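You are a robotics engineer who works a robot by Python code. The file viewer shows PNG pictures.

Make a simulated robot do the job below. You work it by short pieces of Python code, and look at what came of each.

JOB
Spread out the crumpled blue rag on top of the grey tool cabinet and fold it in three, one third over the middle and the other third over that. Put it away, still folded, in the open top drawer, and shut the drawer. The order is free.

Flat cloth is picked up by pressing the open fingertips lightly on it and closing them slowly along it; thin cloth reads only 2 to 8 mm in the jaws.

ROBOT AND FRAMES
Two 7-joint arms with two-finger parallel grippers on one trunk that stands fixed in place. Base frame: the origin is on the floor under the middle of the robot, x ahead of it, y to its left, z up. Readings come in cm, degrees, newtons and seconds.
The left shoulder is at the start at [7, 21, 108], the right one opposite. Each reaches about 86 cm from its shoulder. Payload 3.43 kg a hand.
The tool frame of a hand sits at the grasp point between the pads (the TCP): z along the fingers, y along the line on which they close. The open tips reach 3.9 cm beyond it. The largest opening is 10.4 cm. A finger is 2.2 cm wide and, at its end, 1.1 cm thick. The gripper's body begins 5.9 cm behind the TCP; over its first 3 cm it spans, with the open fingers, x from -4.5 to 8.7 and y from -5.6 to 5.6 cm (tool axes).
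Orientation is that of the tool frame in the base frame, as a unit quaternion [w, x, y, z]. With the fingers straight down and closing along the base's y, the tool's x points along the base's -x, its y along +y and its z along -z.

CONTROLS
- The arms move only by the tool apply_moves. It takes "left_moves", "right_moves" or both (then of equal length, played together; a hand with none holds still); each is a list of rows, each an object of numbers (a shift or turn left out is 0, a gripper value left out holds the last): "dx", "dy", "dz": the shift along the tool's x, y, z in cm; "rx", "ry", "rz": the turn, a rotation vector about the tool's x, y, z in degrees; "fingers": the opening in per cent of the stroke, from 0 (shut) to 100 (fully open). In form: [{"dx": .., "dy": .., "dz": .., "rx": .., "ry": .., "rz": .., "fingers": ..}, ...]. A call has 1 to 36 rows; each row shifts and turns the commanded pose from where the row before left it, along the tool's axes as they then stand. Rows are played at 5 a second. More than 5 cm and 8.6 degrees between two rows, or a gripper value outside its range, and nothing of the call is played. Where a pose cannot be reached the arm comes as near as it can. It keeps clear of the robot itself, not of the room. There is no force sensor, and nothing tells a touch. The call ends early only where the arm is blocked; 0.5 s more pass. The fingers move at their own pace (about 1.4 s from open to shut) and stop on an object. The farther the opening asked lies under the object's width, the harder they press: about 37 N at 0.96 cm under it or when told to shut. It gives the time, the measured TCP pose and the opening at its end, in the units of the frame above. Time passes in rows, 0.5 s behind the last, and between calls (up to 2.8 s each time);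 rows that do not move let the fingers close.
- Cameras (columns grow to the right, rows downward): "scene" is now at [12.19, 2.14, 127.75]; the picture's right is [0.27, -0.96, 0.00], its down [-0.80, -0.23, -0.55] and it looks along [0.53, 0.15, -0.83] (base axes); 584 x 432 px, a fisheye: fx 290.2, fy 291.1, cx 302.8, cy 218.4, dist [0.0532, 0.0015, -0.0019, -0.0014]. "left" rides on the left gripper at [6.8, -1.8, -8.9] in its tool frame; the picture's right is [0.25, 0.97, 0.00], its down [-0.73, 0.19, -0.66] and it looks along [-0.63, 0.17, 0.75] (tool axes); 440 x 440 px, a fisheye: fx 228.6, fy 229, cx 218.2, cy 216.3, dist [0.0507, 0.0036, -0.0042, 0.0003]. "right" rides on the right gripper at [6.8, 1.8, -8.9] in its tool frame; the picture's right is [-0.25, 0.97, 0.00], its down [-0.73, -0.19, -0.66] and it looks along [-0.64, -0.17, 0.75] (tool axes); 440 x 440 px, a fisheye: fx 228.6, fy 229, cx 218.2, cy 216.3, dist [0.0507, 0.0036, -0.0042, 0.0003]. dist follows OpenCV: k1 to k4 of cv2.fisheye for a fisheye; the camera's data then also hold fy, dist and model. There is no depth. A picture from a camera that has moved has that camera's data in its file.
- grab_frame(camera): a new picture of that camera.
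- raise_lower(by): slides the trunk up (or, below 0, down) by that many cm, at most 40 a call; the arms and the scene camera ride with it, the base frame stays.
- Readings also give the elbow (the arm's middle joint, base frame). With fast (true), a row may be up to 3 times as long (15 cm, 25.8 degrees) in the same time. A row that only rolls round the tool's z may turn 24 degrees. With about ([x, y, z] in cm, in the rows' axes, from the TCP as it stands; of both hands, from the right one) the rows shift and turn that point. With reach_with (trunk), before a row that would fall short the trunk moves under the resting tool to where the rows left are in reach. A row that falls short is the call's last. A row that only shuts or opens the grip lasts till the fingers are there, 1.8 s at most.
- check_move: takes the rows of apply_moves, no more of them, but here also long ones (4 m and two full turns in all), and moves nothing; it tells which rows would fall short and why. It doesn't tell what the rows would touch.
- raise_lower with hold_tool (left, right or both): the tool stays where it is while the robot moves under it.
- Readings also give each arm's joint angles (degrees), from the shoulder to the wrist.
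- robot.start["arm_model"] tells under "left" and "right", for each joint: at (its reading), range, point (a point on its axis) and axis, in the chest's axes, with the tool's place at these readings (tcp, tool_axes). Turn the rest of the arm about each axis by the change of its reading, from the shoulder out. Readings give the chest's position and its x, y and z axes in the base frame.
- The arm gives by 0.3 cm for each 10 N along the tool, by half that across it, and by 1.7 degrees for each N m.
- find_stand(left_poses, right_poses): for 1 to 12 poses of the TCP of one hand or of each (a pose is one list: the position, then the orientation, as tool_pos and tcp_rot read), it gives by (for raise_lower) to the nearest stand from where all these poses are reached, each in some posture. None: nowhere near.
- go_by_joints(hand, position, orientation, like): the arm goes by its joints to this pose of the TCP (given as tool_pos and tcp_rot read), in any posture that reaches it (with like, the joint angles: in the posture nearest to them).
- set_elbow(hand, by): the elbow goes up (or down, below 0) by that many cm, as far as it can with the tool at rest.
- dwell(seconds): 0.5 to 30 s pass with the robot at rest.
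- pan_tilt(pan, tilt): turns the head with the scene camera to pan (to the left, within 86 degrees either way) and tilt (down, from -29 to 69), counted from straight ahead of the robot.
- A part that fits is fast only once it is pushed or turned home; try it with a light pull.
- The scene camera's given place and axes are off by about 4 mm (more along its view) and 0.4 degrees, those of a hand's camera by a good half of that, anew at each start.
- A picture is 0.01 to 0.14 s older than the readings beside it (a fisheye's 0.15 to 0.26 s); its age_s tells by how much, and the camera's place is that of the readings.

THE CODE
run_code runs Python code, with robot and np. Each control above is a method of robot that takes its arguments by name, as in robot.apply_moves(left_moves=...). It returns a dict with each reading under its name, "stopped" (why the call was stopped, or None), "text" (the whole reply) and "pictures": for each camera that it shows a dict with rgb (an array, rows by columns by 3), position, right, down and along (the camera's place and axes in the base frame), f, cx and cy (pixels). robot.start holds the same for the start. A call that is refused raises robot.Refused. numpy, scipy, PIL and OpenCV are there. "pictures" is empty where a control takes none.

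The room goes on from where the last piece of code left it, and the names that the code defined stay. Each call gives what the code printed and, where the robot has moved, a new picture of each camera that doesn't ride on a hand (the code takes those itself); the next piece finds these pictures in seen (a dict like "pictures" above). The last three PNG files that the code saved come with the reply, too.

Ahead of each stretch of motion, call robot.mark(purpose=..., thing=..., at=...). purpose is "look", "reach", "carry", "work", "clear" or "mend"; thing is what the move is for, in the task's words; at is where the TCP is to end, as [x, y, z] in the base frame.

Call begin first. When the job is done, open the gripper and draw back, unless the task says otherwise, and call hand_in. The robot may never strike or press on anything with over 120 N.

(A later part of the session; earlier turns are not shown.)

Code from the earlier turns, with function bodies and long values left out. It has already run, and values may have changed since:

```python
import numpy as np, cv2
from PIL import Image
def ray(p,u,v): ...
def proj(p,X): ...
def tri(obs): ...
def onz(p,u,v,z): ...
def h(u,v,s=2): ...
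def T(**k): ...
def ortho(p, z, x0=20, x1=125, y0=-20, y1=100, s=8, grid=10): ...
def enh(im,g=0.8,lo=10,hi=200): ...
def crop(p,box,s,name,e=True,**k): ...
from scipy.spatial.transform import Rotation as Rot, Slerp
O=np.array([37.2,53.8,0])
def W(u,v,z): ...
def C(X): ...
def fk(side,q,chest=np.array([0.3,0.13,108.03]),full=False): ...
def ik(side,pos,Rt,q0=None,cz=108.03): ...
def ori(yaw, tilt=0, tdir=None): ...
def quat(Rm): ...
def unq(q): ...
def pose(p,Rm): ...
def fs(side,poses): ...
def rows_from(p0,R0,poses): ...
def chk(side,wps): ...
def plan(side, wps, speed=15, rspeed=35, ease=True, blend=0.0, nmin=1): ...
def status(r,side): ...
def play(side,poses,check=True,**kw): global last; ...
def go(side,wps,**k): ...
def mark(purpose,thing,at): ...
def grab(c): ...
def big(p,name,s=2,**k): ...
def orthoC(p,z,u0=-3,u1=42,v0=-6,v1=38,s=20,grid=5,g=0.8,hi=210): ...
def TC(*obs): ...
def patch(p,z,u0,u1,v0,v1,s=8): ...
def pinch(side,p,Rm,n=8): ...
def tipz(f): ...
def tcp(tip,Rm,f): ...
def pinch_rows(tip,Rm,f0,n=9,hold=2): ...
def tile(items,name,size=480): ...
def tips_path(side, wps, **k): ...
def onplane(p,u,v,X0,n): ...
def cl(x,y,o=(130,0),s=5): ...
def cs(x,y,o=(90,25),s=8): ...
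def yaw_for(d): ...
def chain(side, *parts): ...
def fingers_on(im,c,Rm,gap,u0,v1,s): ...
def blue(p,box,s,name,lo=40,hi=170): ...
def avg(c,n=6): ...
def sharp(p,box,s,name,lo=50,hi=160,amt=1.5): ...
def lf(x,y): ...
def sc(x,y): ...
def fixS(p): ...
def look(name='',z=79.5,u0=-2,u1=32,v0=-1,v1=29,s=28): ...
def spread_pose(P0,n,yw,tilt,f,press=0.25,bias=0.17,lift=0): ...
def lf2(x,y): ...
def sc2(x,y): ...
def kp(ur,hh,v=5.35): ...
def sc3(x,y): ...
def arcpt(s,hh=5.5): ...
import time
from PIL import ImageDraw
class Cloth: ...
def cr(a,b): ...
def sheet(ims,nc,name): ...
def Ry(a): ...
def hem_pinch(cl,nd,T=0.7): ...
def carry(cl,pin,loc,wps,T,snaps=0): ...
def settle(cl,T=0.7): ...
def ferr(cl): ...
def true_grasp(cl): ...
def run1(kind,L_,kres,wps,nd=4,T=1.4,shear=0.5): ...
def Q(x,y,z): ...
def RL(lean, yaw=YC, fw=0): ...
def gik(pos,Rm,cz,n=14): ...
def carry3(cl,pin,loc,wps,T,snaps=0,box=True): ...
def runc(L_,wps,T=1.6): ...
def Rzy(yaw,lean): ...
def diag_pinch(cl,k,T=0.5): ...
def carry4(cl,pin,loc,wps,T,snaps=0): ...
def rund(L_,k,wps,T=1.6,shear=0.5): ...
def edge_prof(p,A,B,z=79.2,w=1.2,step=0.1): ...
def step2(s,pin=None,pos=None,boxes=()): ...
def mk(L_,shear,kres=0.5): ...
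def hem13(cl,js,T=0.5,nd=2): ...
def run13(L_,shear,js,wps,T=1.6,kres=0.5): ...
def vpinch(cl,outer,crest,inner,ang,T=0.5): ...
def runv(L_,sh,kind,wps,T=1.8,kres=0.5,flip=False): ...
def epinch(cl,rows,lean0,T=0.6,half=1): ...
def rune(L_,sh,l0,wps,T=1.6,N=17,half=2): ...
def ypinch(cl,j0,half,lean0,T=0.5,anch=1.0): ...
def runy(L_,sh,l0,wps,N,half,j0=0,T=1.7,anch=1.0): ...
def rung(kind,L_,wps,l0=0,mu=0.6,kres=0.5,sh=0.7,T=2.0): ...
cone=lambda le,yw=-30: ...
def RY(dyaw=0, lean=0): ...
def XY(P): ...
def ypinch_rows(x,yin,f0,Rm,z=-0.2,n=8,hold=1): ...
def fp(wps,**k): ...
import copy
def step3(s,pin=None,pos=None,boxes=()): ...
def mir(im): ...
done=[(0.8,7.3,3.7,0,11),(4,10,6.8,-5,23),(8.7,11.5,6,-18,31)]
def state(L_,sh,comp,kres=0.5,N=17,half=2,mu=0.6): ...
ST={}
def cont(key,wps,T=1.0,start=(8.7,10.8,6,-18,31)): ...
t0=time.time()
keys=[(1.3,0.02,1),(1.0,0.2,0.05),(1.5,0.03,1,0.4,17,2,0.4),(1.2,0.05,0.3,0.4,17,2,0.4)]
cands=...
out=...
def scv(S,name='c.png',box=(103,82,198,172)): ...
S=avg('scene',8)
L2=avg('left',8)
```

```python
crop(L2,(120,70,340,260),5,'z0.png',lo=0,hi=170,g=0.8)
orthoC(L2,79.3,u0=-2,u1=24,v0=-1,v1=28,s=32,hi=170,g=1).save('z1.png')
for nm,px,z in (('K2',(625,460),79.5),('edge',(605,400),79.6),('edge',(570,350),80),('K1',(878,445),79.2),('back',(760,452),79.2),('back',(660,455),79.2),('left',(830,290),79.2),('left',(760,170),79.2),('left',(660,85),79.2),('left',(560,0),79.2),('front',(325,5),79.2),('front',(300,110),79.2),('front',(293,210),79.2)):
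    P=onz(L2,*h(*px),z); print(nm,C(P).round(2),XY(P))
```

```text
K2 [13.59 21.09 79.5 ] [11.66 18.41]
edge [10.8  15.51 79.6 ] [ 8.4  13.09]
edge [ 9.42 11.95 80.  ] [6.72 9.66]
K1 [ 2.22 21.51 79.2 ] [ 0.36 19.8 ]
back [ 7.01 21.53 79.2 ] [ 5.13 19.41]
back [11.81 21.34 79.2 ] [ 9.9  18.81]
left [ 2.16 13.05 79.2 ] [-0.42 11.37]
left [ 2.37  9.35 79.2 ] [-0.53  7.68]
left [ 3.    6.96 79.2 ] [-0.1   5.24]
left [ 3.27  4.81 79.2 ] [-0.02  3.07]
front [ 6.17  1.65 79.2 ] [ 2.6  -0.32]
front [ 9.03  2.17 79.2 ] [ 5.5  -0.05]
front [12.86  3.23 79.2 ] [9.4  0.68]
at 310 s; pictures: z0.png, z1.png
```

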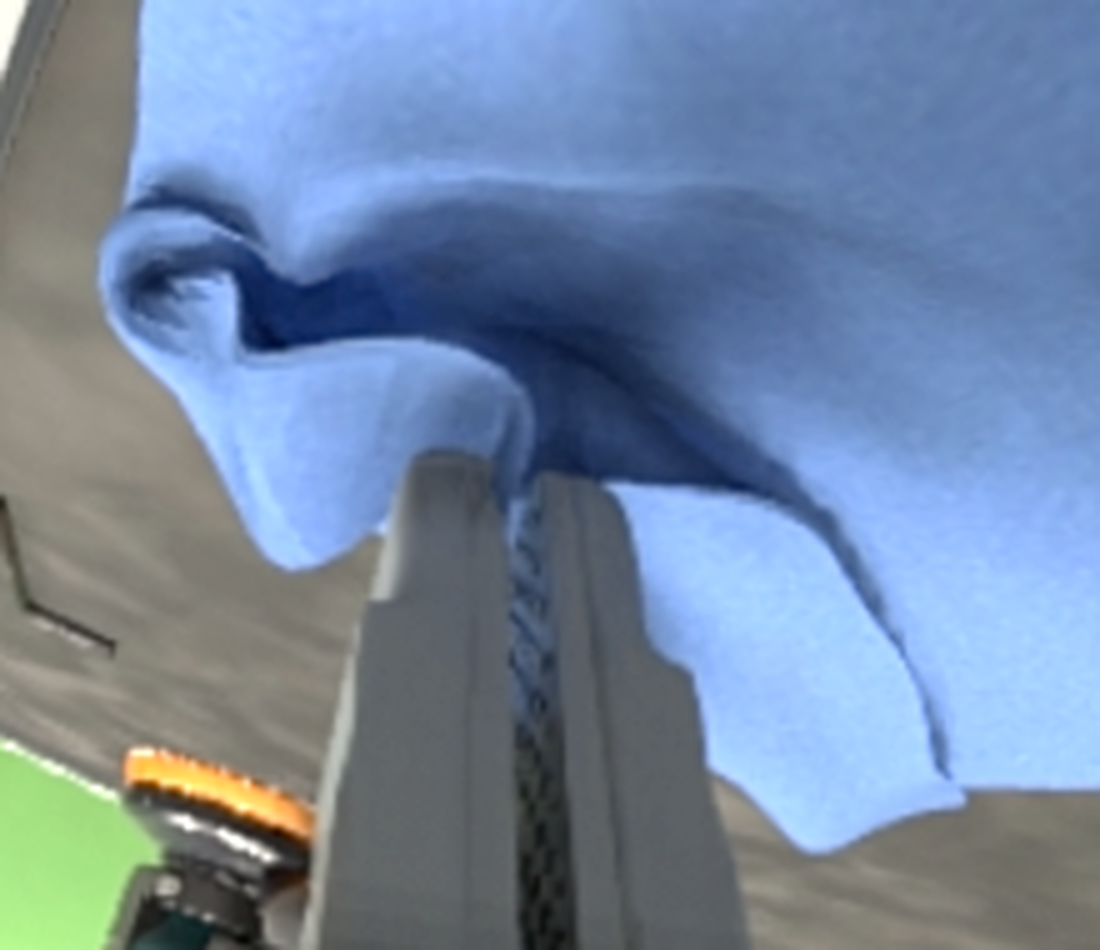

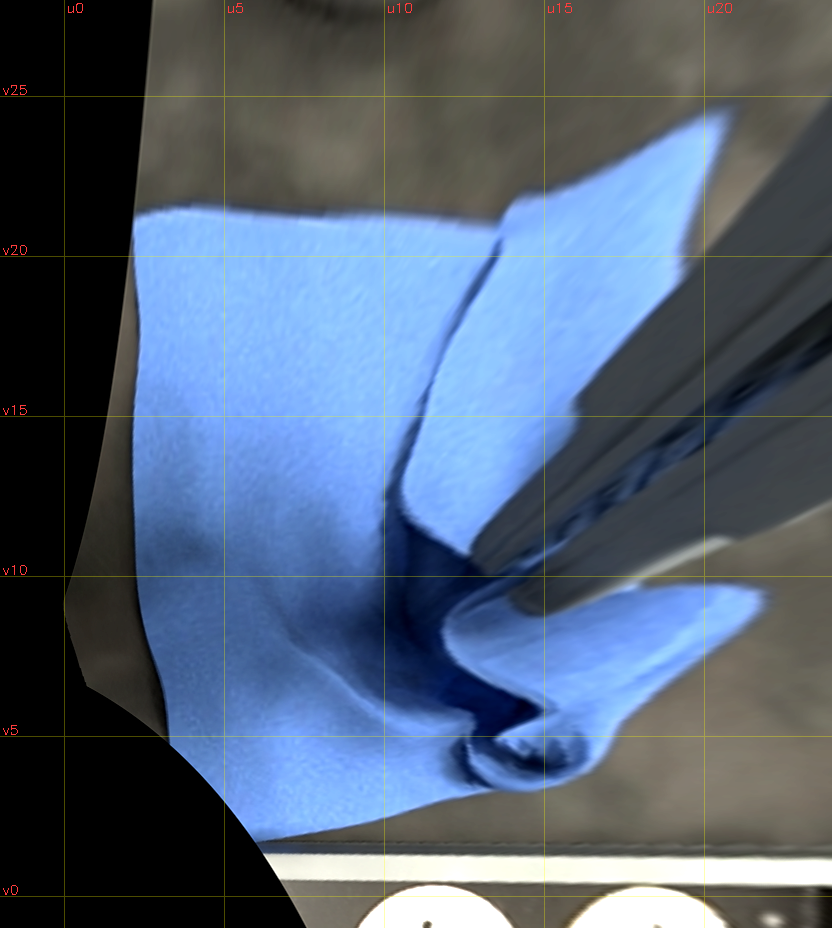

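```python
Cloth.wall=False
def step4(s,pin=None,pos=None,boxes=()):
    step3(s,pin,pos,boxes)
    if s.wall:
        yw=-0.085*(21.2-s.x[:,0])-0.05; k=(s.x[:,1]<yw)&(s.x[:,2]<1.3)&(s.x[:,1]>yw-0.3)
        if k.any(): s.x[k,1]=yw[k]; s.v[k,1]=0
Cloth.step=step4
done2=[(8.7,11.5,6,-18,31),(12.5,10.3,3.5,-30,29),(13,6.5,2.7,-20,32)]
def full(L_,sh,comp,kres,mu,mus,N=17,half=2):
    cl=Cloth(N=N,L=L_,kres=kres,shear=sh,dt=7e-4,mu=mu,mus=mus); cl.k*=0.35; cl.comp=comp; cl.wall=True
    pin,loc,o=ypinch(cl,0,half,0,T=0.4); k4=(N-1)*N; k1=N*N-1; ob=[21-cl.x[k4,0]]
    carry4(cl,pin,loc,[(o[0],o[1],0,0,0)]+[(w[0],w[1]-0.7)+w[2:] for w in done],0.8); ob+=[21-cl.x[k4,0],21-cl.x[k1,0]]; a=mir(cl.draw())
    carry4(cl,pin,loc,[(w[0],w[1]-0.7)+w[2:] for w in done2],0.7); ob+=[21-cl.x[k1,0],cl.x[k1,1]-21,cl.x[(N//2)*N+N-1,1]-21,21-cl.x[N-1,0],cl.x[N-1,1]-21]
    return cl,pin,loc,[a,mir(cl.draw())],np.array(ob)
obs=np.array([2.0,2.7,-1.0,0.4,-1.0,-2.0,11.6,-2.4])
t0=time.time(); out=[]; FS={}
for key in [(1.5,0.03,1,0.5,0.3,0.6),(1.5,0.03,1,0.5,0.15,0.6),(1.5,0.1,1,0.5,0.15,0.6),(1.5,0.01,1,0.5,0.3,0.6),(1.2,0.03,1,0.5,0.2,0.6),(1.2,0.1,0.1,0.5,0.2,0.6),
            (1.5,0.1,0.1,0.5,0.2,0.6),(1.5,0.5,0.02,0.5,0.2,0.6),(1.8,0.03,1,0.5,0.3,0.6),(1.5,0.03,1,0.9,0.3,0.6),(1.5,0.03,1,0.5,0.3,1.2),(1.5,0.7,1,0.5,0.15,0.6)]:
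    cl_,pin,loc,ims,ob=full(*key); FS[key]=(cl_,pin,loc); out+=[i.resize((220,220)) for i in ims]; print(key,ob.round(1),'rms %.2f'%np.sqrt(np.mean((ob-obs)**2)),round(time.time()-t0))
sheet(out,8,'s0.png')
```

```text
(1.5, 0.03, 1, 0.5, 0.3, 0.6) [ 1.1  1.3 -0.  -0.  -0.   0.2 12.8 -0.1] rms 1.43 3
(1.5, 0.03, 1, 0.5, 0.15, 0.6) [ 1.2  1.4 -0.1 -0.3 -0.   0.3 13.2 -0.4] rms 1.42 5
(1.5, 0.1, 1, 0.5, 0.15, 0.6) [ 0.9  0.8 -0.2 -0.4  0.2 -0.4 12.1  0.1] rms 1.44 8
(1.5, 0.01, 1, 0.5, 0.3, 0.6) [ 1.4  2.8  0.   0.  -0.   0.1 18.1 -4.3] rms 2.58 11
(1.2, 0.03, 1, 0.5, 0.2, 0.6) [ 1.2  1.4 -0.  -0.  -0.1  0.3 12.9 -0.1] rms 1.43 15
(1.2, 0.1, 0.1, 0.5, 0.2, 0.6) [ 1.1  1.7 -0.  -0.  -0.2  0.2 14.3 -0.6] rms 1.56 18
(1.5, 0.1, 0.1, 0.5, 0.2, 0.6) [ 1.1  1.9 -0.   0.  -0.2  0.2 19.2 -5.1] rms 3.02 21
(1.5, 0.5, 0.02, 0.5, 0.2, 0.6) [ 0.9  2.1 -0.   0.  -0.1  0.  19.6 -5. ] rms 3.13 25
(1.8, 0.03, 1, 0.5, 0.3, 0.6) [ 1.1  1.3 -0.  -0.  -0.1  0.3 13.7 -0.4] rms 1.51 27
(1.5, 0.03, 1, 0.9, 0.3, 0.6) [ 1.1  1.2 -0.  -0.  -0.   0.2 12.7 -0.2] rms 1.42 30
(1.5, 0.03, 1, 0.5, 0.3, 1.2) [ 1.1  1.3 -0.  -0.  -0.   0.2 12.9 -0.1] rms 1.44 32
(1.5, 0.7, 1, 0.5, 0.15, 0.6) [ 0.5  0.6 -0.2 -0.2  0.1 -1.1 12.6 -0.2] rms 1.39 35
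at 310 s; pictures: s0.png
```

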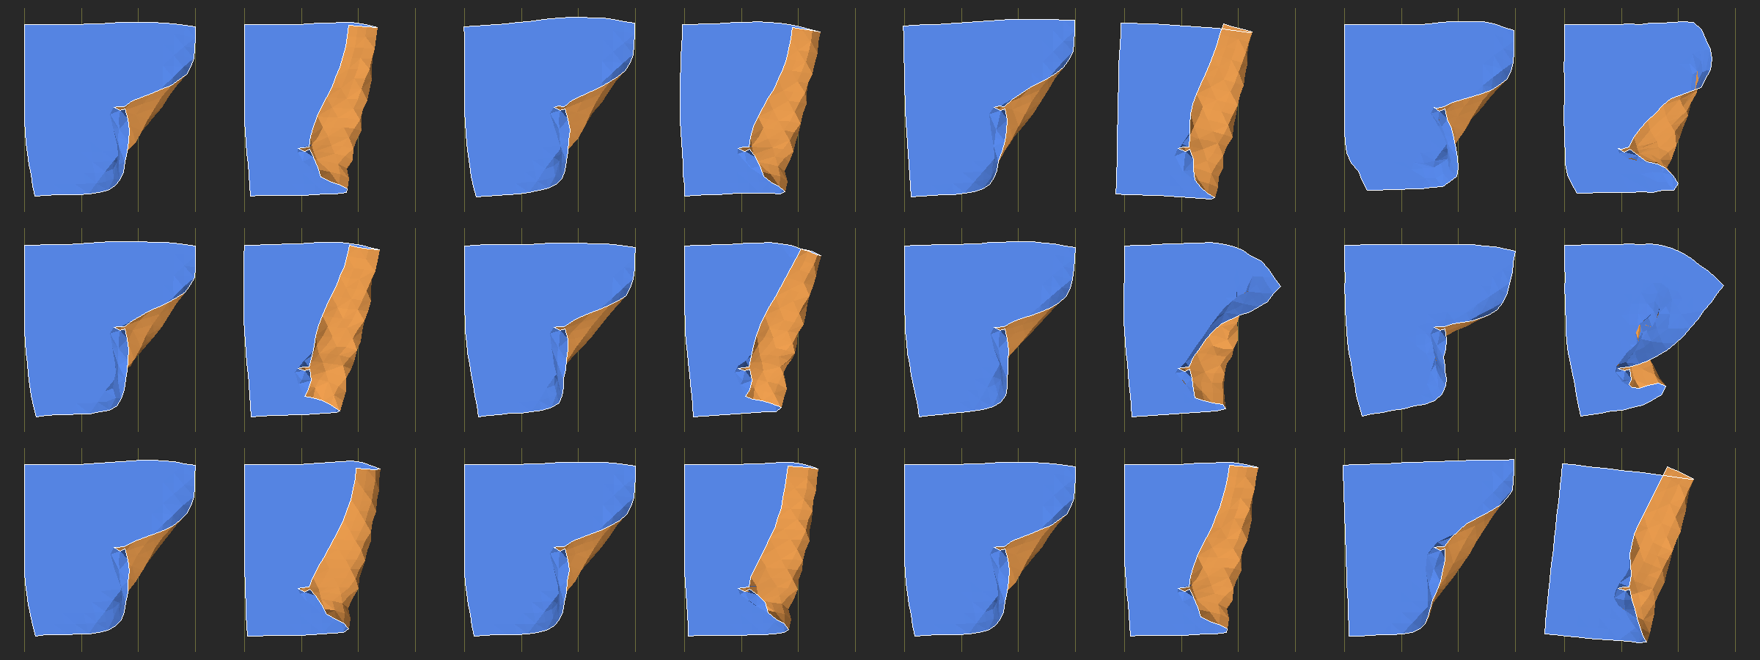

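```python
def ypinch2(cl,nj,T=0.5):
    N=cl.N; H=cl.h*nj/2
    for i in range(8):
        for j in range(1,nj): cl.x[i*N+j,2]+=0.25*(1-i/8)
    pin=np.arange(nj+1); p0=cl.x[pin].copy(); n=int(T/cl.dt); yin=nj*cl.h
    for k in range(n):
        th=0.15+(1.5-0.15)*(k+1)/n; p=p0.copy(); dirs=[th,-th] if nj==2 else [th,0,-th]
        if nj==3: dirs=[th*1.25,0,-th*1.25]
        y=yin; z=0
        for j in range(nj-1,-1,-1): y-=cl.h*np.cos(dirs[j]); z-=cl.h*np.sin(dirs[j]); p[j,1:]=y,z
        cl.step(pin,p)
    o=(cl.x[0]+cl.x[nj])/2; return pin,cl.x[pin]-o,o
def full2(N,nj,L_,sh,kres,mu,mus,km=2.0):
    cl=Cloth(N=N,L=L_,kres=kres,shear=sh,dt=3.2e-4,mu=mu,mus=mus); cl.k*=km; cl.wall=True
    pin,loc,o=ypinch2(cl,nj,T=0.35); k4=(N-1)*N; k1=N*N-1; ob=[21-cl.x[k4,0]]; dy=6.05-o[1]; a0=mir(cl.draw())
    carry4(cl,pin,loc,[(o[0],o[1],0,0,0)]+[(w[0],w[1]-dy)+w[2:] for w in done],0.7); ob+=[21-cl.x[k4,0],21-cl.x[k1,0]]; a=mir(cl.draw())
    carry4(cl,pin,loc,[(w[0],w[1]-dy)+w[2:] for w in done2],0.6); ob+=[21-cl.x[k1,0],cl.x[k1,1]-21,cl.x[(N//2)*N+N-1,1]-21,21-cl.x[N-1,0],cl.x[N-1,1]-21]
    b=mir(cl.draw()); c2=copy.deepcopy(cl); settle(c2,0.5)
    return cl,pin,loc,[a0,a,b,mir(c2.draw())],np.array(ob)
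t0=time.time(); out=[]
for key in [(13,3,1.3,1,0.5,0.3,0.6),(13,3,0.9,1,0.5,0.3,0.6),(9,2,1.3,1,0.5,0.3,0.6),(9,2,0.9,1,0.5,0.3,0.6),(11,2,1.2,1,0.5,0.3,0.6),(13,3,1.3,0.1,0.5,0.3,0.6),(9,2,1.3,0.05,0.5,0.3,0.6),(13,3,1.3,1,0.5,0.6,0.6)]:
    cl_,pin,loc,ims,ob=full2(*key); FS[key]=(cl_,pin,loc); out+=[i.resize((220,220)) for i in ims]; print(key,ob.round(1),'rms %.2f'%np.sqrt(np.mean((ob-obs)**2)),round(time.time()-t0))
sheet(out,8,'s0.png')
```

```text
(13, 3, 1.3, 1, 0.5, 0.3, 0.6) [ 0.7 -2.2 -1.1 -1.1  1.  -2.  12.8 -2.5] rms 2.03 6
(13, 3, 0.9, 1, 0.5, 0.3, 0.6) [ 0.8  0.4 -0.3  0.5 -0.2 -2.6 13.3 -3.3] rms 1.21 13
(9, 2, 1.3, 1, 0.5, 0.3, 0.6) [ 0.6 -3.3 -1.  -1.1  1.1 -1.  17.6 -3.9] rms 3.24 18
(9, 2, 0.9, 1, 0.5, 0.3, 0.6) [ 0.6 -2.2 -0.6 -0.6  0.3 -0.8 10.9 -1.2] rms 2.00 24
(11, 2, 1.2, 1, 0.5, 0.3, 0.6) [ 0.4 -2.7 -0.5  0.3  1.3 -2.3 18.2 -5.5] rms 3.37 31
(13, 3, 1.3, 0.1, 0.5, 0.3, 0.6) [ 0.9  1.9 -0.1  0.2 -0.1 -1.2 10.2 -0.1] rms 1.17 37
(9, 2, 1.3, 0.05, 0.5, 0.3, 0.6) [ 0.7 -0.8 -0.4 -0.3 -0.  -1.2 10.3 -1.3] rms 1.57 41
(13, 3, 1.3, 1, 0.5, 0.6, 0.6) [ 0.6  0.1 -0.4 -0.3  0.4 -0.3  5.7 -3.5] rms 2.51 47
at 310 s; pictures: s0.png
```

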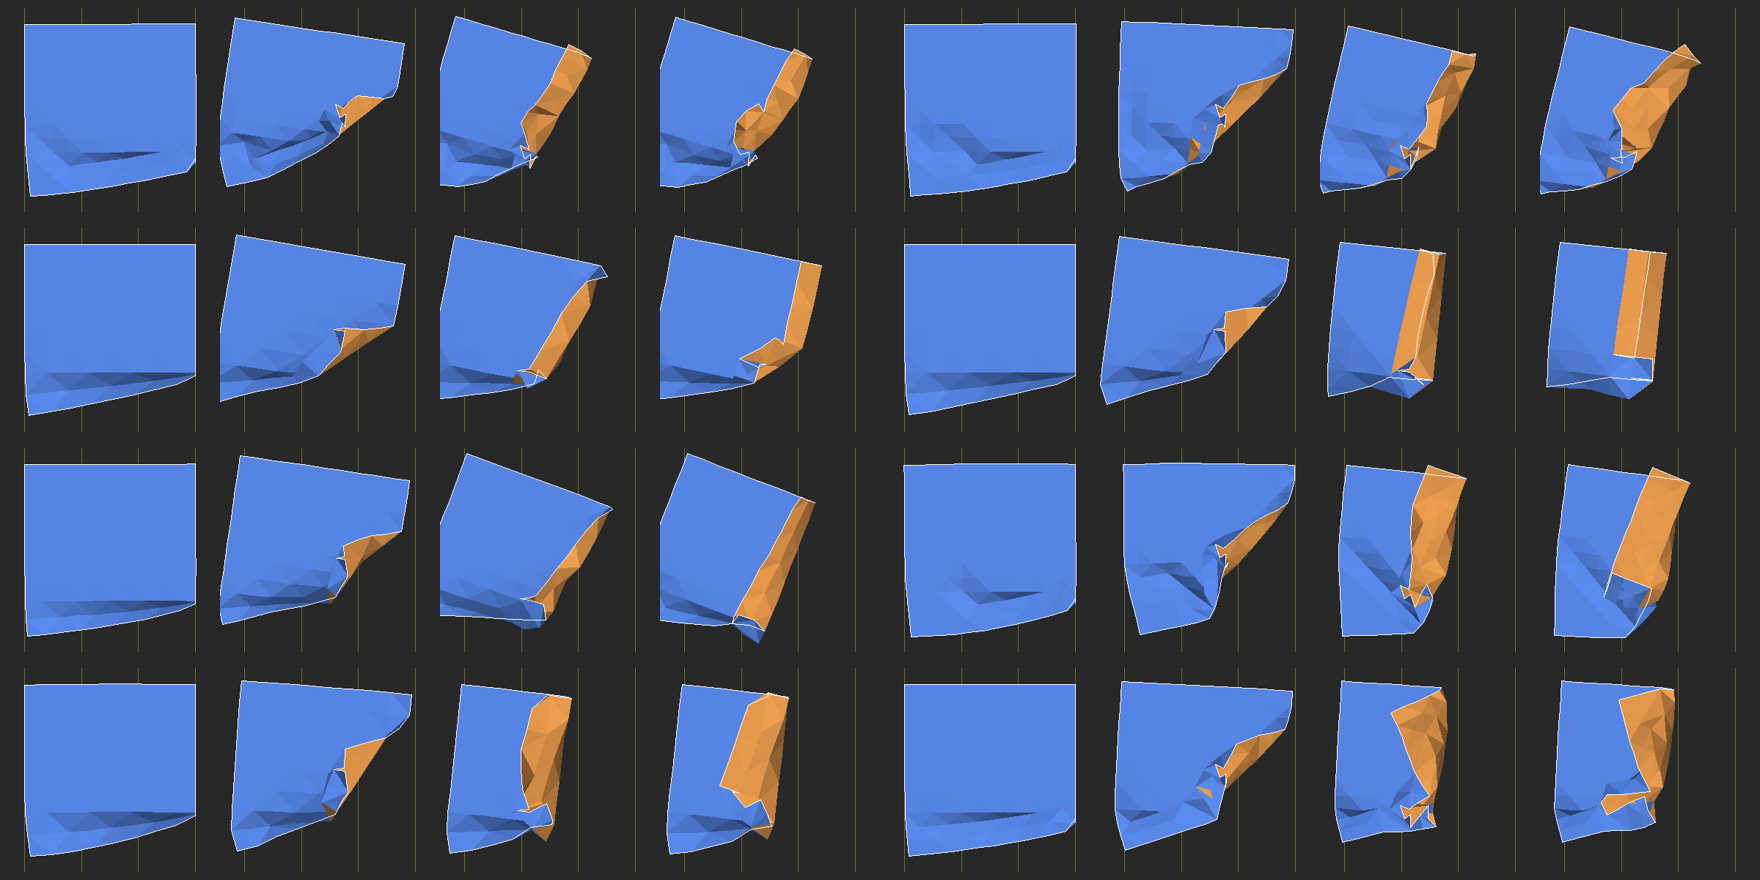

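```python
def ferr2(cl):
    m=cl.m; tg=np.c_[np.where(m[:,0]<7,14-m[:,0],m[:,0]),m[:,1]]; X=cl.x[:,:2]; b=m[:,0]>=8
    A=X[b]-X[b].mean(0); B=tg[b]-tg[b].mean(0); an=np.arctan2((A[:,0]*B[:,1]-A[:,1]*B[:,0]).sum(),(A*B).sum()); Rm=np.array([[np.cos(an),-np.sin(an)],[np.sin(an),np.cos(an)]])
    Y=(X-X[b].mean(0))@Rm.T+tg[b].mean(0); e=np.linalg.norm(Y-tg,axis=1); N=cl.N
    return 'flap %.1f base %.1f max %.1f edge %s zmax %.1f'%(e[m[:,0]<7].mean(),e[b].mean(),e.max(),Y[[0,N//4,N//2,3*N//4,N-1],0].round(1),cl.x[:,2].max())
def cont2(key,wps,T=0.5):
    cl,pin,loc=FS[key]; cl=copy.deepcopy(cl); dy=6.05-5.1
    carry4(cl,pin,loc,[(w[0],w[1]-dy)+tuple(w[2:]) for w in [done2[-1]]+wps],T); a=mir(cl.draw()); settle(cl,0.5); return [a,mir(cl.draw())],ferr2(cl)
t0=time.time(); out=[]
for key in [(13,3,1.1,0.05,0.5,0.3,0.6),(13,3,1.4,0.05,0.4,0.25,0.5)]:
    cl_,pin,loc,ims,ob=full2(*key); FS[key]=(cl_,pin,loc); out+=[i.resize((220,220)) for i in ims]; print(key,ob.round(1),'rms %.2f'%np.sqrt(np.mean((ob-obs)**2)),round(time.time()-t0))
keys=[(13,3,1.3,0.1,0.5,0.3,0.6),(13,3,1.1,0.05,0.5,0.3,0.6)]
cands={'fwd':[(13,2.0,2.7,-10,32)],
       'fwd_up':[(13,2.5,5,10,55)],
       'fwd_yaw':[(13,2.5,3.5,40,40)],
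       'fwd0':[(13,-0.5,3.5,0,40)],
       'up':[(12,6,6,10,60)],
       'right':[(10.5,3,4,10,50)]}
for nm,w in cands.items():
    for key in keys:
        ims,e=cont2(key,w); out+=[i.resize((220,220)) for i in ims]; print(nm,key[2:4],e,round(time.time()-t0))
sheet(out,8,'s0.png')
```

```text
(13, 3, 1.1, 0.05, 0.5, 0.3, 0.6) [ 0.7  1.1 -0.   0.1 -0.1 -0.7 10.1 -0.3] rms 1.34 6
(13, 3, 1.4, 0.05, 0.4, 0.25, 0.5) [ 0.7  0.2 -0.1 -0.  -0.  -0.3  8.7  0.2] rms 1.86 13
fwd (1.3, 0.1) flap 1.3 base 0.7 max 6.2 edge [ 9.  12.4 13.6 13.9 13.7] zmax 4.2 17
fwd (1.1, 0.05) flap 2.3 base 0.7 max 6.3 edge [ 9.3 10.  10.5 12.7 13.6] zmax 3.2 22
fwd_up (1.3, 0.1) flap 2.1 base 0.6 max 8.3 edge [13.9 14.8 13.7 12.3 10.8] zmax 3.2 26
fwd_up (1.1, 0.05) flap 2.5 base 0.7 max 6.8 edge [ 9.2 10.1 10.3 12.5 13.6] zmax 3.3 30
fwd_yaw (1.3, 0.1) flap 1.4 base 0.7 max 6.6 edge [ 9.3 12.7 14.3 13.6 13. ] zmax 3.7 33
fwd_yaw (1.1, 0.05) flap 2.2 base 0.7 max 6.4 edge [11.5 10.1 10.5 12.7 13.6] zmax 4.2 36
fwd0 (1.3, 0.1) flap 4.3 base 1.0 max 8.4 edge [ 6.2  6.1  7.2 10.3 10.1] zmax 3.5 40
fwd0 (1.1, 0.05) flap 3.0 base 0.8 max 10.5 edge [ 8.   9.5 10.1 12.6 13.8] zmax 3.4 43
up (1.3, 0.1) flap 2.4 base 0.4 max 8.4 edge [14.3 14.8 13.4 11.9 10.3] zmax 3.0 46
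up (1.1, 0.05) flap 3.1 base 0.7 max 7.1 edge [10.5 11.4  9.9 11.4 11.8] zmax 3.9 49
right (1.3, 0.1) flap 1.7 base 0.5 max 7.3 edge [14.  14.2 13.4 12.6 11.7] zmax 2.0 52
right (1.1, 0.05) flap 2.5 base 0.7 max 7.9 edge [ 7.1  9.4 10.4 12.7 13.7] zmax 3.2 56
at 310 s; pictures: s0.png
```

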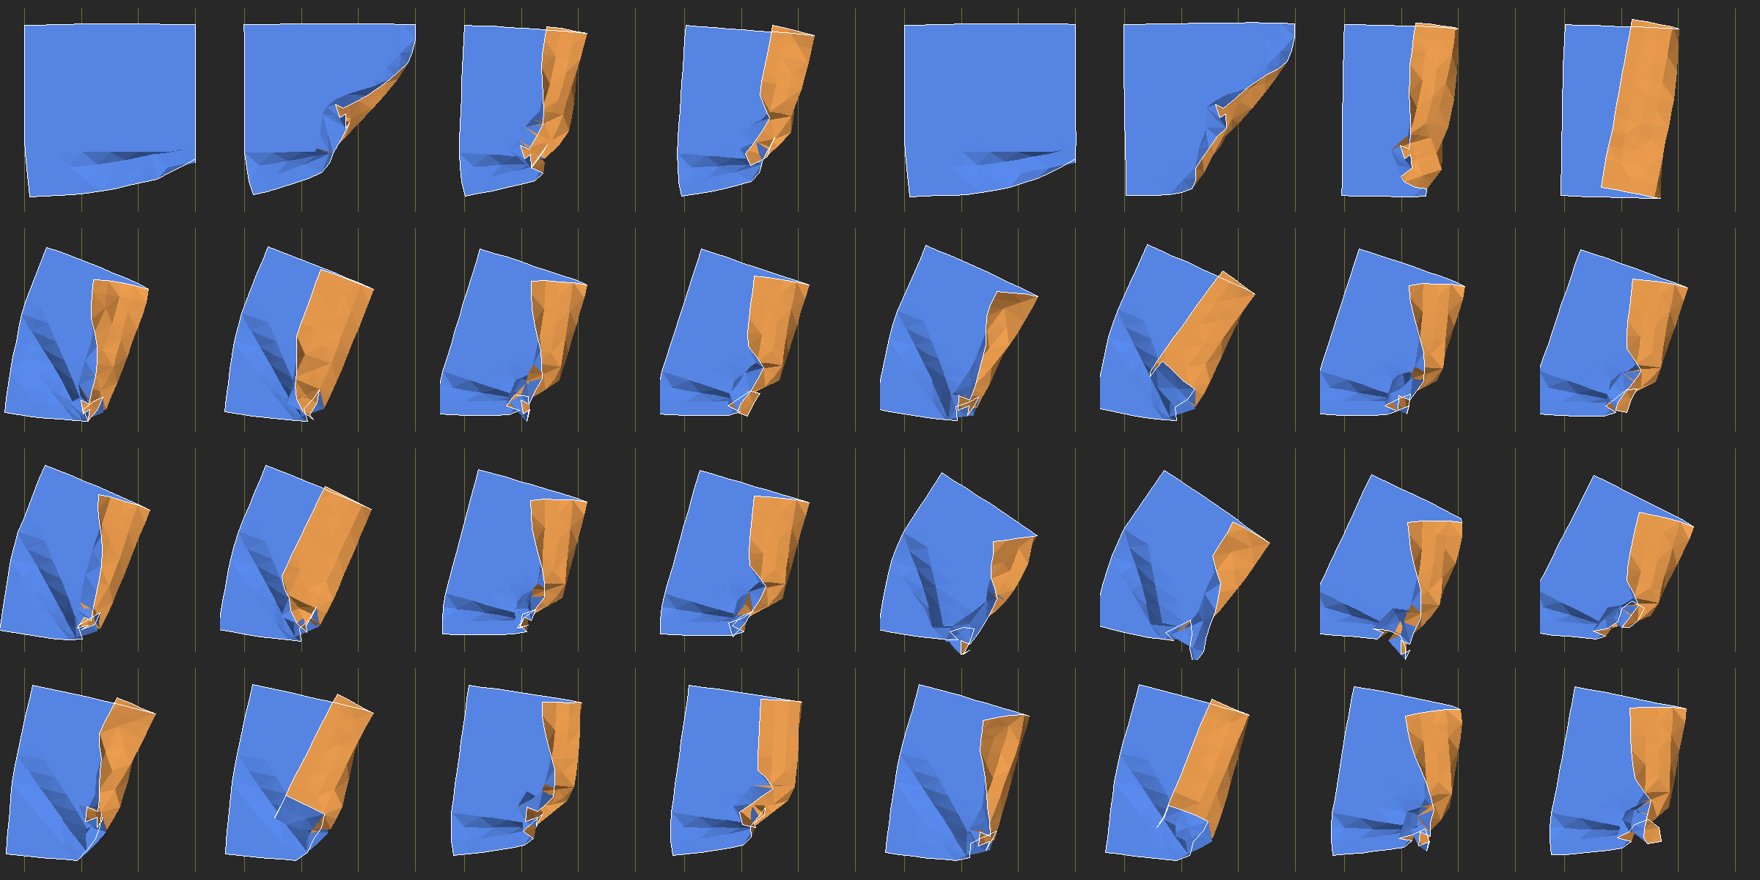

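```python
mark('clear','blue rag',tcp(Q(8.5,8,11),RY(20,-5),60))
ps=chain('left',
  lambda:tips_path('left',[(Q(8.4,5.8,3.0),RY(18,-38),35)],speed=1.3,nmin=4),
  lambda:tips_path('left',[(Q(6.8,5.2,5.6),RY(18,-36),48),(Q(8.5,8,11),RY(20,-5),70)],speed=9,rspeed=30,blend=1.0))
print(len(ps)); r=play('left',ps)
L,S=look(); S=avg('scene',8); scv(S,'b.png')
```

```text
16
t=314.0 left pos [52.13 53.09 93.61] cab [10.93 10.2  93.61] err [-0.24 -0.08  0.13] aerr 0.7 gap 7.21 q [-43.1, 136.1, 21.6, 61.9, -71.8, 45.4, 76.3] chest z 103.1 stopped None
at 314 s; pictures: scene, a.png, c.png, b.png
```

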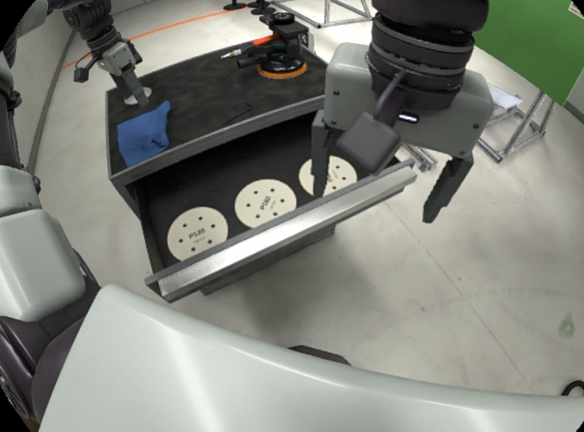

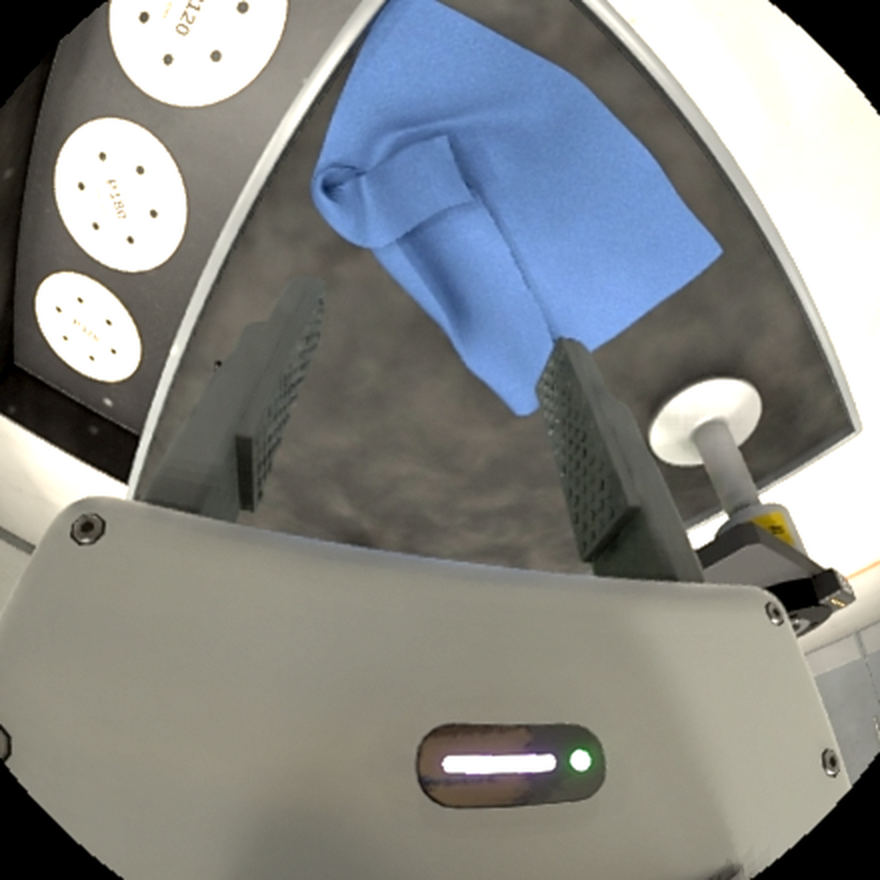

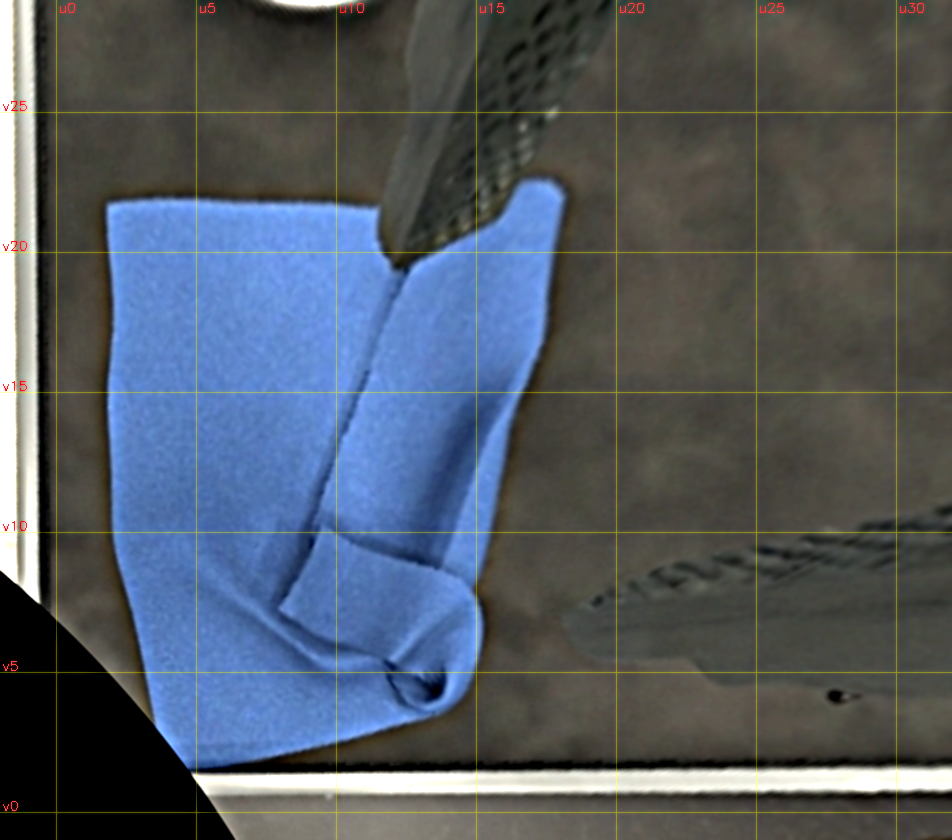

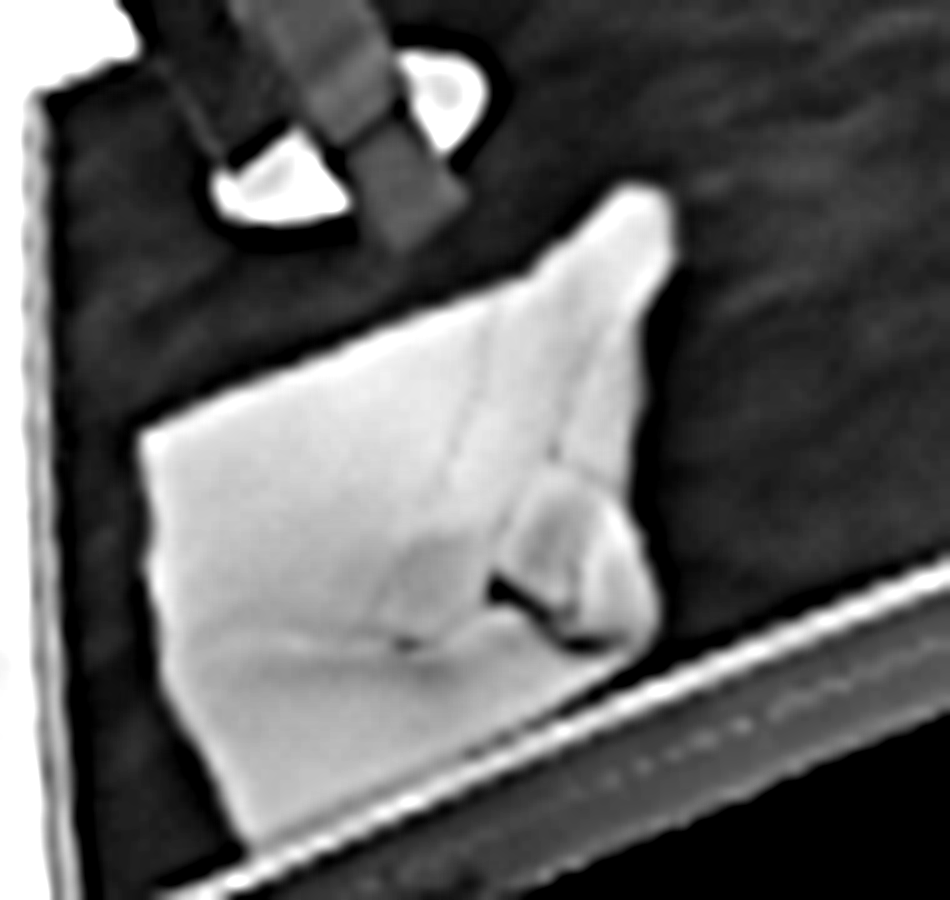

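```python
L3=avg('left',10); S3=avg('scene',14)
crop(L3,(148,50,258,160),9,'z0.png',lo=20,hi=170,g=1)
im=np.array(Image.open('z0.png')).astype(np.float32); im=im+1.5*(cv2.GaussianBlur(im,(0,0),3)-cv2.GaussianBlur(im,(0,0),18)); Image.fromarray(np.clip(im,0,255).astype(np.uint8)).save('z0.png')
im=np.array(Image.fromarray(S3['rgb'].astype(np.uint8)).crop((128,112,178,162)).resize((1000,1000),Image.BICUBIC)).astype(np.float32)
g=im[...,2]; g=g+1.5*(cv2.GaussianBlur(g,(0,0),6)-cv2.GaussianBlur(g,(0,0),30)); Image.fromarray(np.clip((g-50)*2.6,0,255).astype(np.uint8)).save('z1.png')
```

```text
at 314 s; pictures: z0.png, z1.png
```

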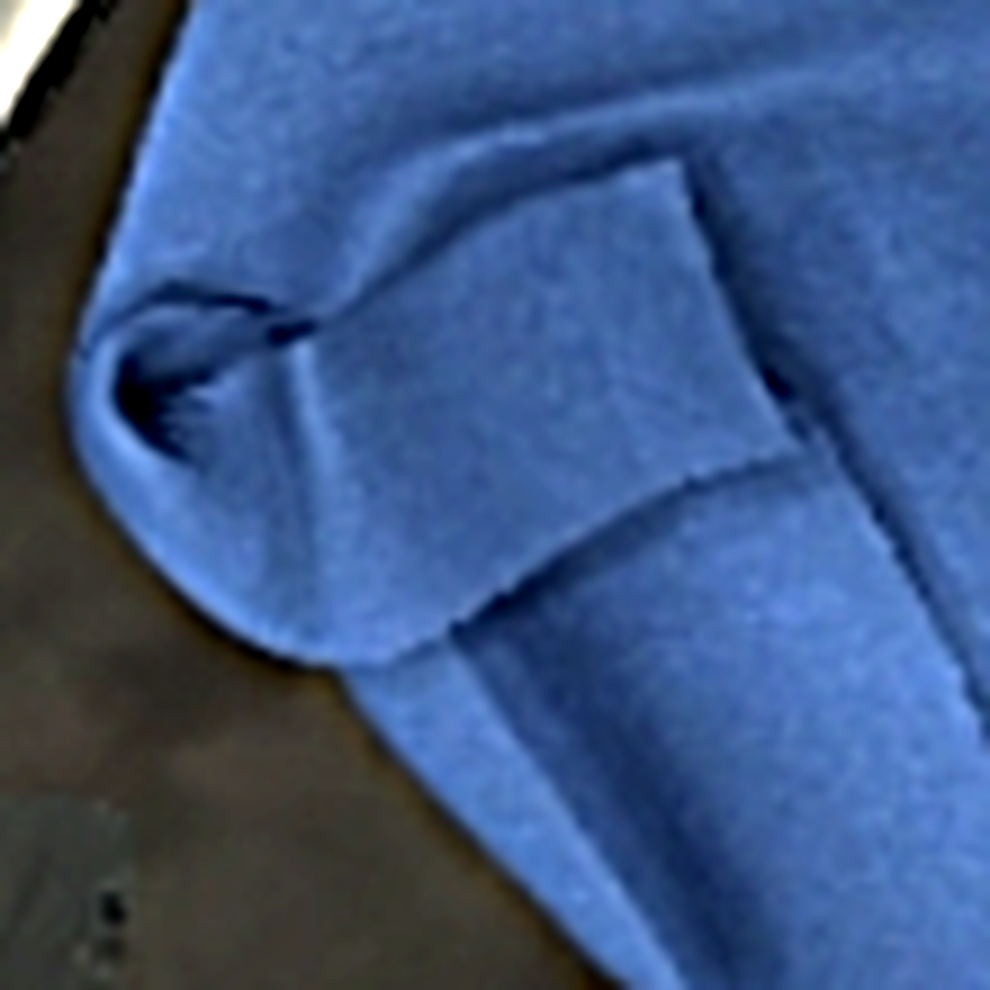

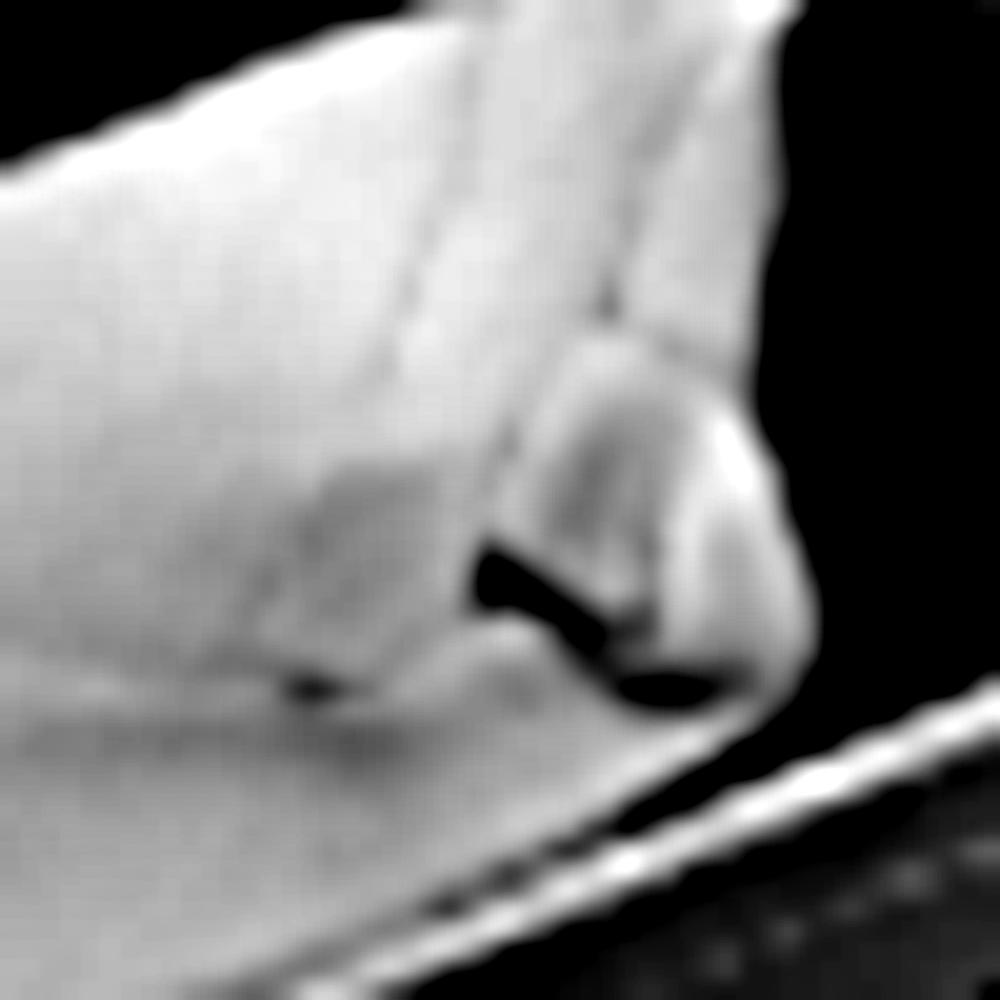

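```python
S3f=fixS(S3)
hl=lambda x,y:(148+(x+.5)/9-.5,50+(y+.5)/9-.5); hs=lambda x,y:(128+(x+.5)/20-.5,112+(y+.5)/20-.5)
ims=Image.open('z1.png').convert('RGB'); D=ImageDraw.Draw(ims)
pts={'K3':(800,450),'crestEnd':(680,160),'e1':(690,487),'e2':(560,550),'e3':(440,635),'e4':(330,665),'e5':(200,605),'c1':(500,205),'c2':(300,345),'ros':(180,300),'ruck':(450,150)}
for nm,px in pts.items():
    ln=[]
    for z in (79.5,80.5,81.5,82.5,83.5):
        P=onz(L3,*hl(*px),z); q=proj(S3f,P); q=((q[0]+.5-128)*20,(q[1]+.5-112)*20); ln.append(q); D.ellipse([q[0]-3,q[1]-3,q[0]+3,q[1]+3],fill='red')
    D.line(ln,fill='red'); D.text((ln[0][0]+5,ln[0][1]),nm,fill='blue'); print(nm,C(onz(L3,*hl(*px),79.5)).round(1),C(onz(L3,*hl(*px),82.5)).round(1))
ims.save('z2.png')
```

```text
K3 [ 9.5 10.3 79.5] [ 8.8  9.7 82.5]
crestEnd [ 7.9  7.3 79.5] [ 7.5  7.1 82.5]
e1 [10.6  9.7 79.5] [ 9.8  9.1 82.5]
e2 [12.1  9.1 79.5] [11.1  8.6 82.5]
e3 [13.8  8.6 79.5] [12.5  8.2 82.5]
e4 [14.9  7.9 79.5] [13.5  7.6 82.5]
e5 [15.2  6.2 79.5] [13.8  6.2 82.5]
c1 [ 9.4  6.2 79.5] [ 8.8  6.1 82.5]
c2 [12.   5.4 79.5] [11.   5.4 82.5]
ros [12.3  4.1 79.5] [11.3  4.3 82.5]
ruck [ 9.3  5.4 79.5] [ 8.7  5.4 82.5]
at 314 s; pictures: z2.png
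```

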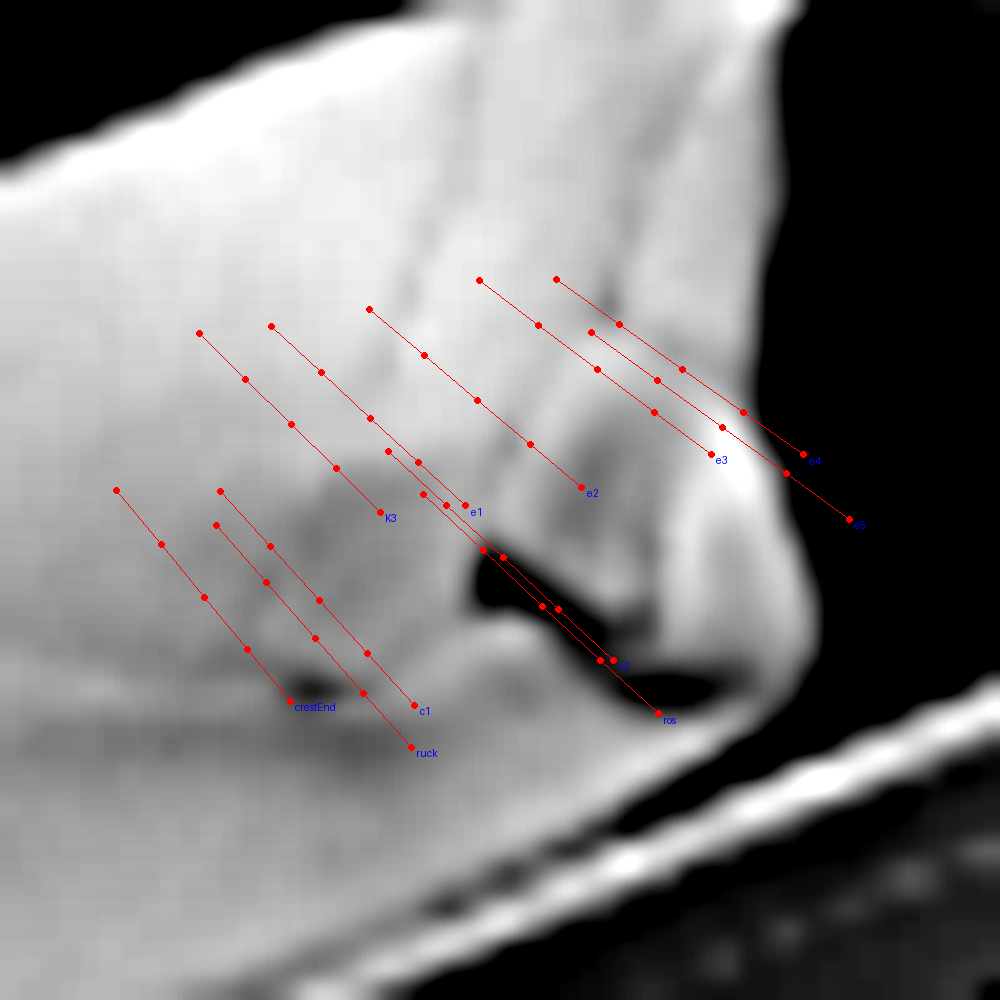

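```python
def RN(n,lean=0,side=0):
    # closing along cabinet direction n (toward the back), camera on the left; lean>0: body leans along +n; side>0: body leans to the left
    n=np.array(n,float); n/=np.linalg.norm(n); n3=W(*n,0)-W(0,0,0); hd=np.degrees(np.arctan2(n3[1],n3[0])); Rm=ori(hd-90)
    ax=np.cross([0,0,1.],n3); return Rot.from_rotvec(ax*np.radians(lean)).as_matrix()@Rot.from_rotvec(-n3*np.radians(side)).as_matrix()@Rm
for le,sd in ((10,0),(20,0),(20,15),(30,15),(30,25)):
    Rm=RN((0.3,0.95),le,sd); print(le,sd,C(O-Rm[:,2]).round(2),chk('left',[(tcp(W(11,8.3,84),Rm,30),Rm),(tcp(W(11,8.3,80.3),Rm,30),Rm)])[:150])
```

```text
10 0 [0.05 0.17 0.98] every row is in reach
20 0 [0.1  0.33 0.94] left hand would fall short: row 1, 2 (row 1: joint 2 at its end (1 is at the shoulder); short by 3.0 cm and 20.0 degrees; the last pose is in reach wi
20 15 [-0.15  0.39  0.91] every row is in reach
30 15 [-0.1   0.54  0.84] left hand would fall short: row 1, 2 (row 1: joint 1 at its end (1 is at the shoulder); short by 0.7 cm and 5.0 degrees; the last pose is in reach wit
30 25 [-0.27  0.56  0.78] left hand would fall short: row 1, 2 (row 1: joint 1 at its end (1 is at the shoulder); short by 0.8 cm and 5.0 degrees; no clear posture reaches the
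at 314 s; pictures: scene
```

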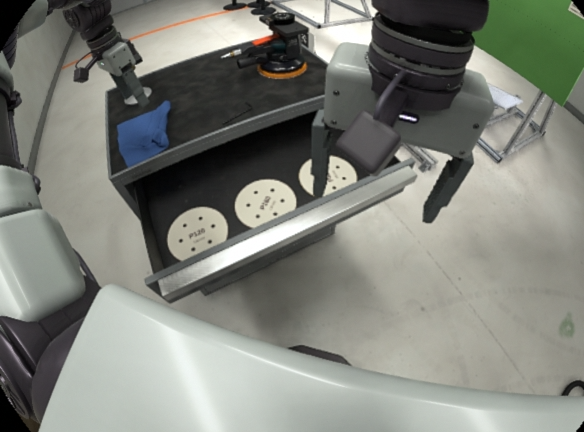

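```python
Rs=RN((0.3,0.95),20,18)
mark('mend','blue rag: folded-back front strip of the flap',tcp(W(10.8,8.6,80.3),Rs,0))
r=play('left',tips_path('left',[(W(10.6,9.0,83.6),Rs,30)],speed=10,rspeed=32))
L4=avg('left',8); big(L4,'a.png',hi=170)
crop(L4,(140,60,320,200),6,'z0.png',lo=10,hi=170,g=0.9)
```

```text
t=316.8 left pos [51.38 53.5  86.07] cab [10.11  9.94 86.07] err [-0.07 -0.14  0.04] aerr 0.6 gap 3.1 q [-62.7, 140.2, -0.7, 43.3, -33.3, 89.2, 53.0] chest z 103.08 stopped None
at 317 s; pictures: scene, a.png, z0.png
```

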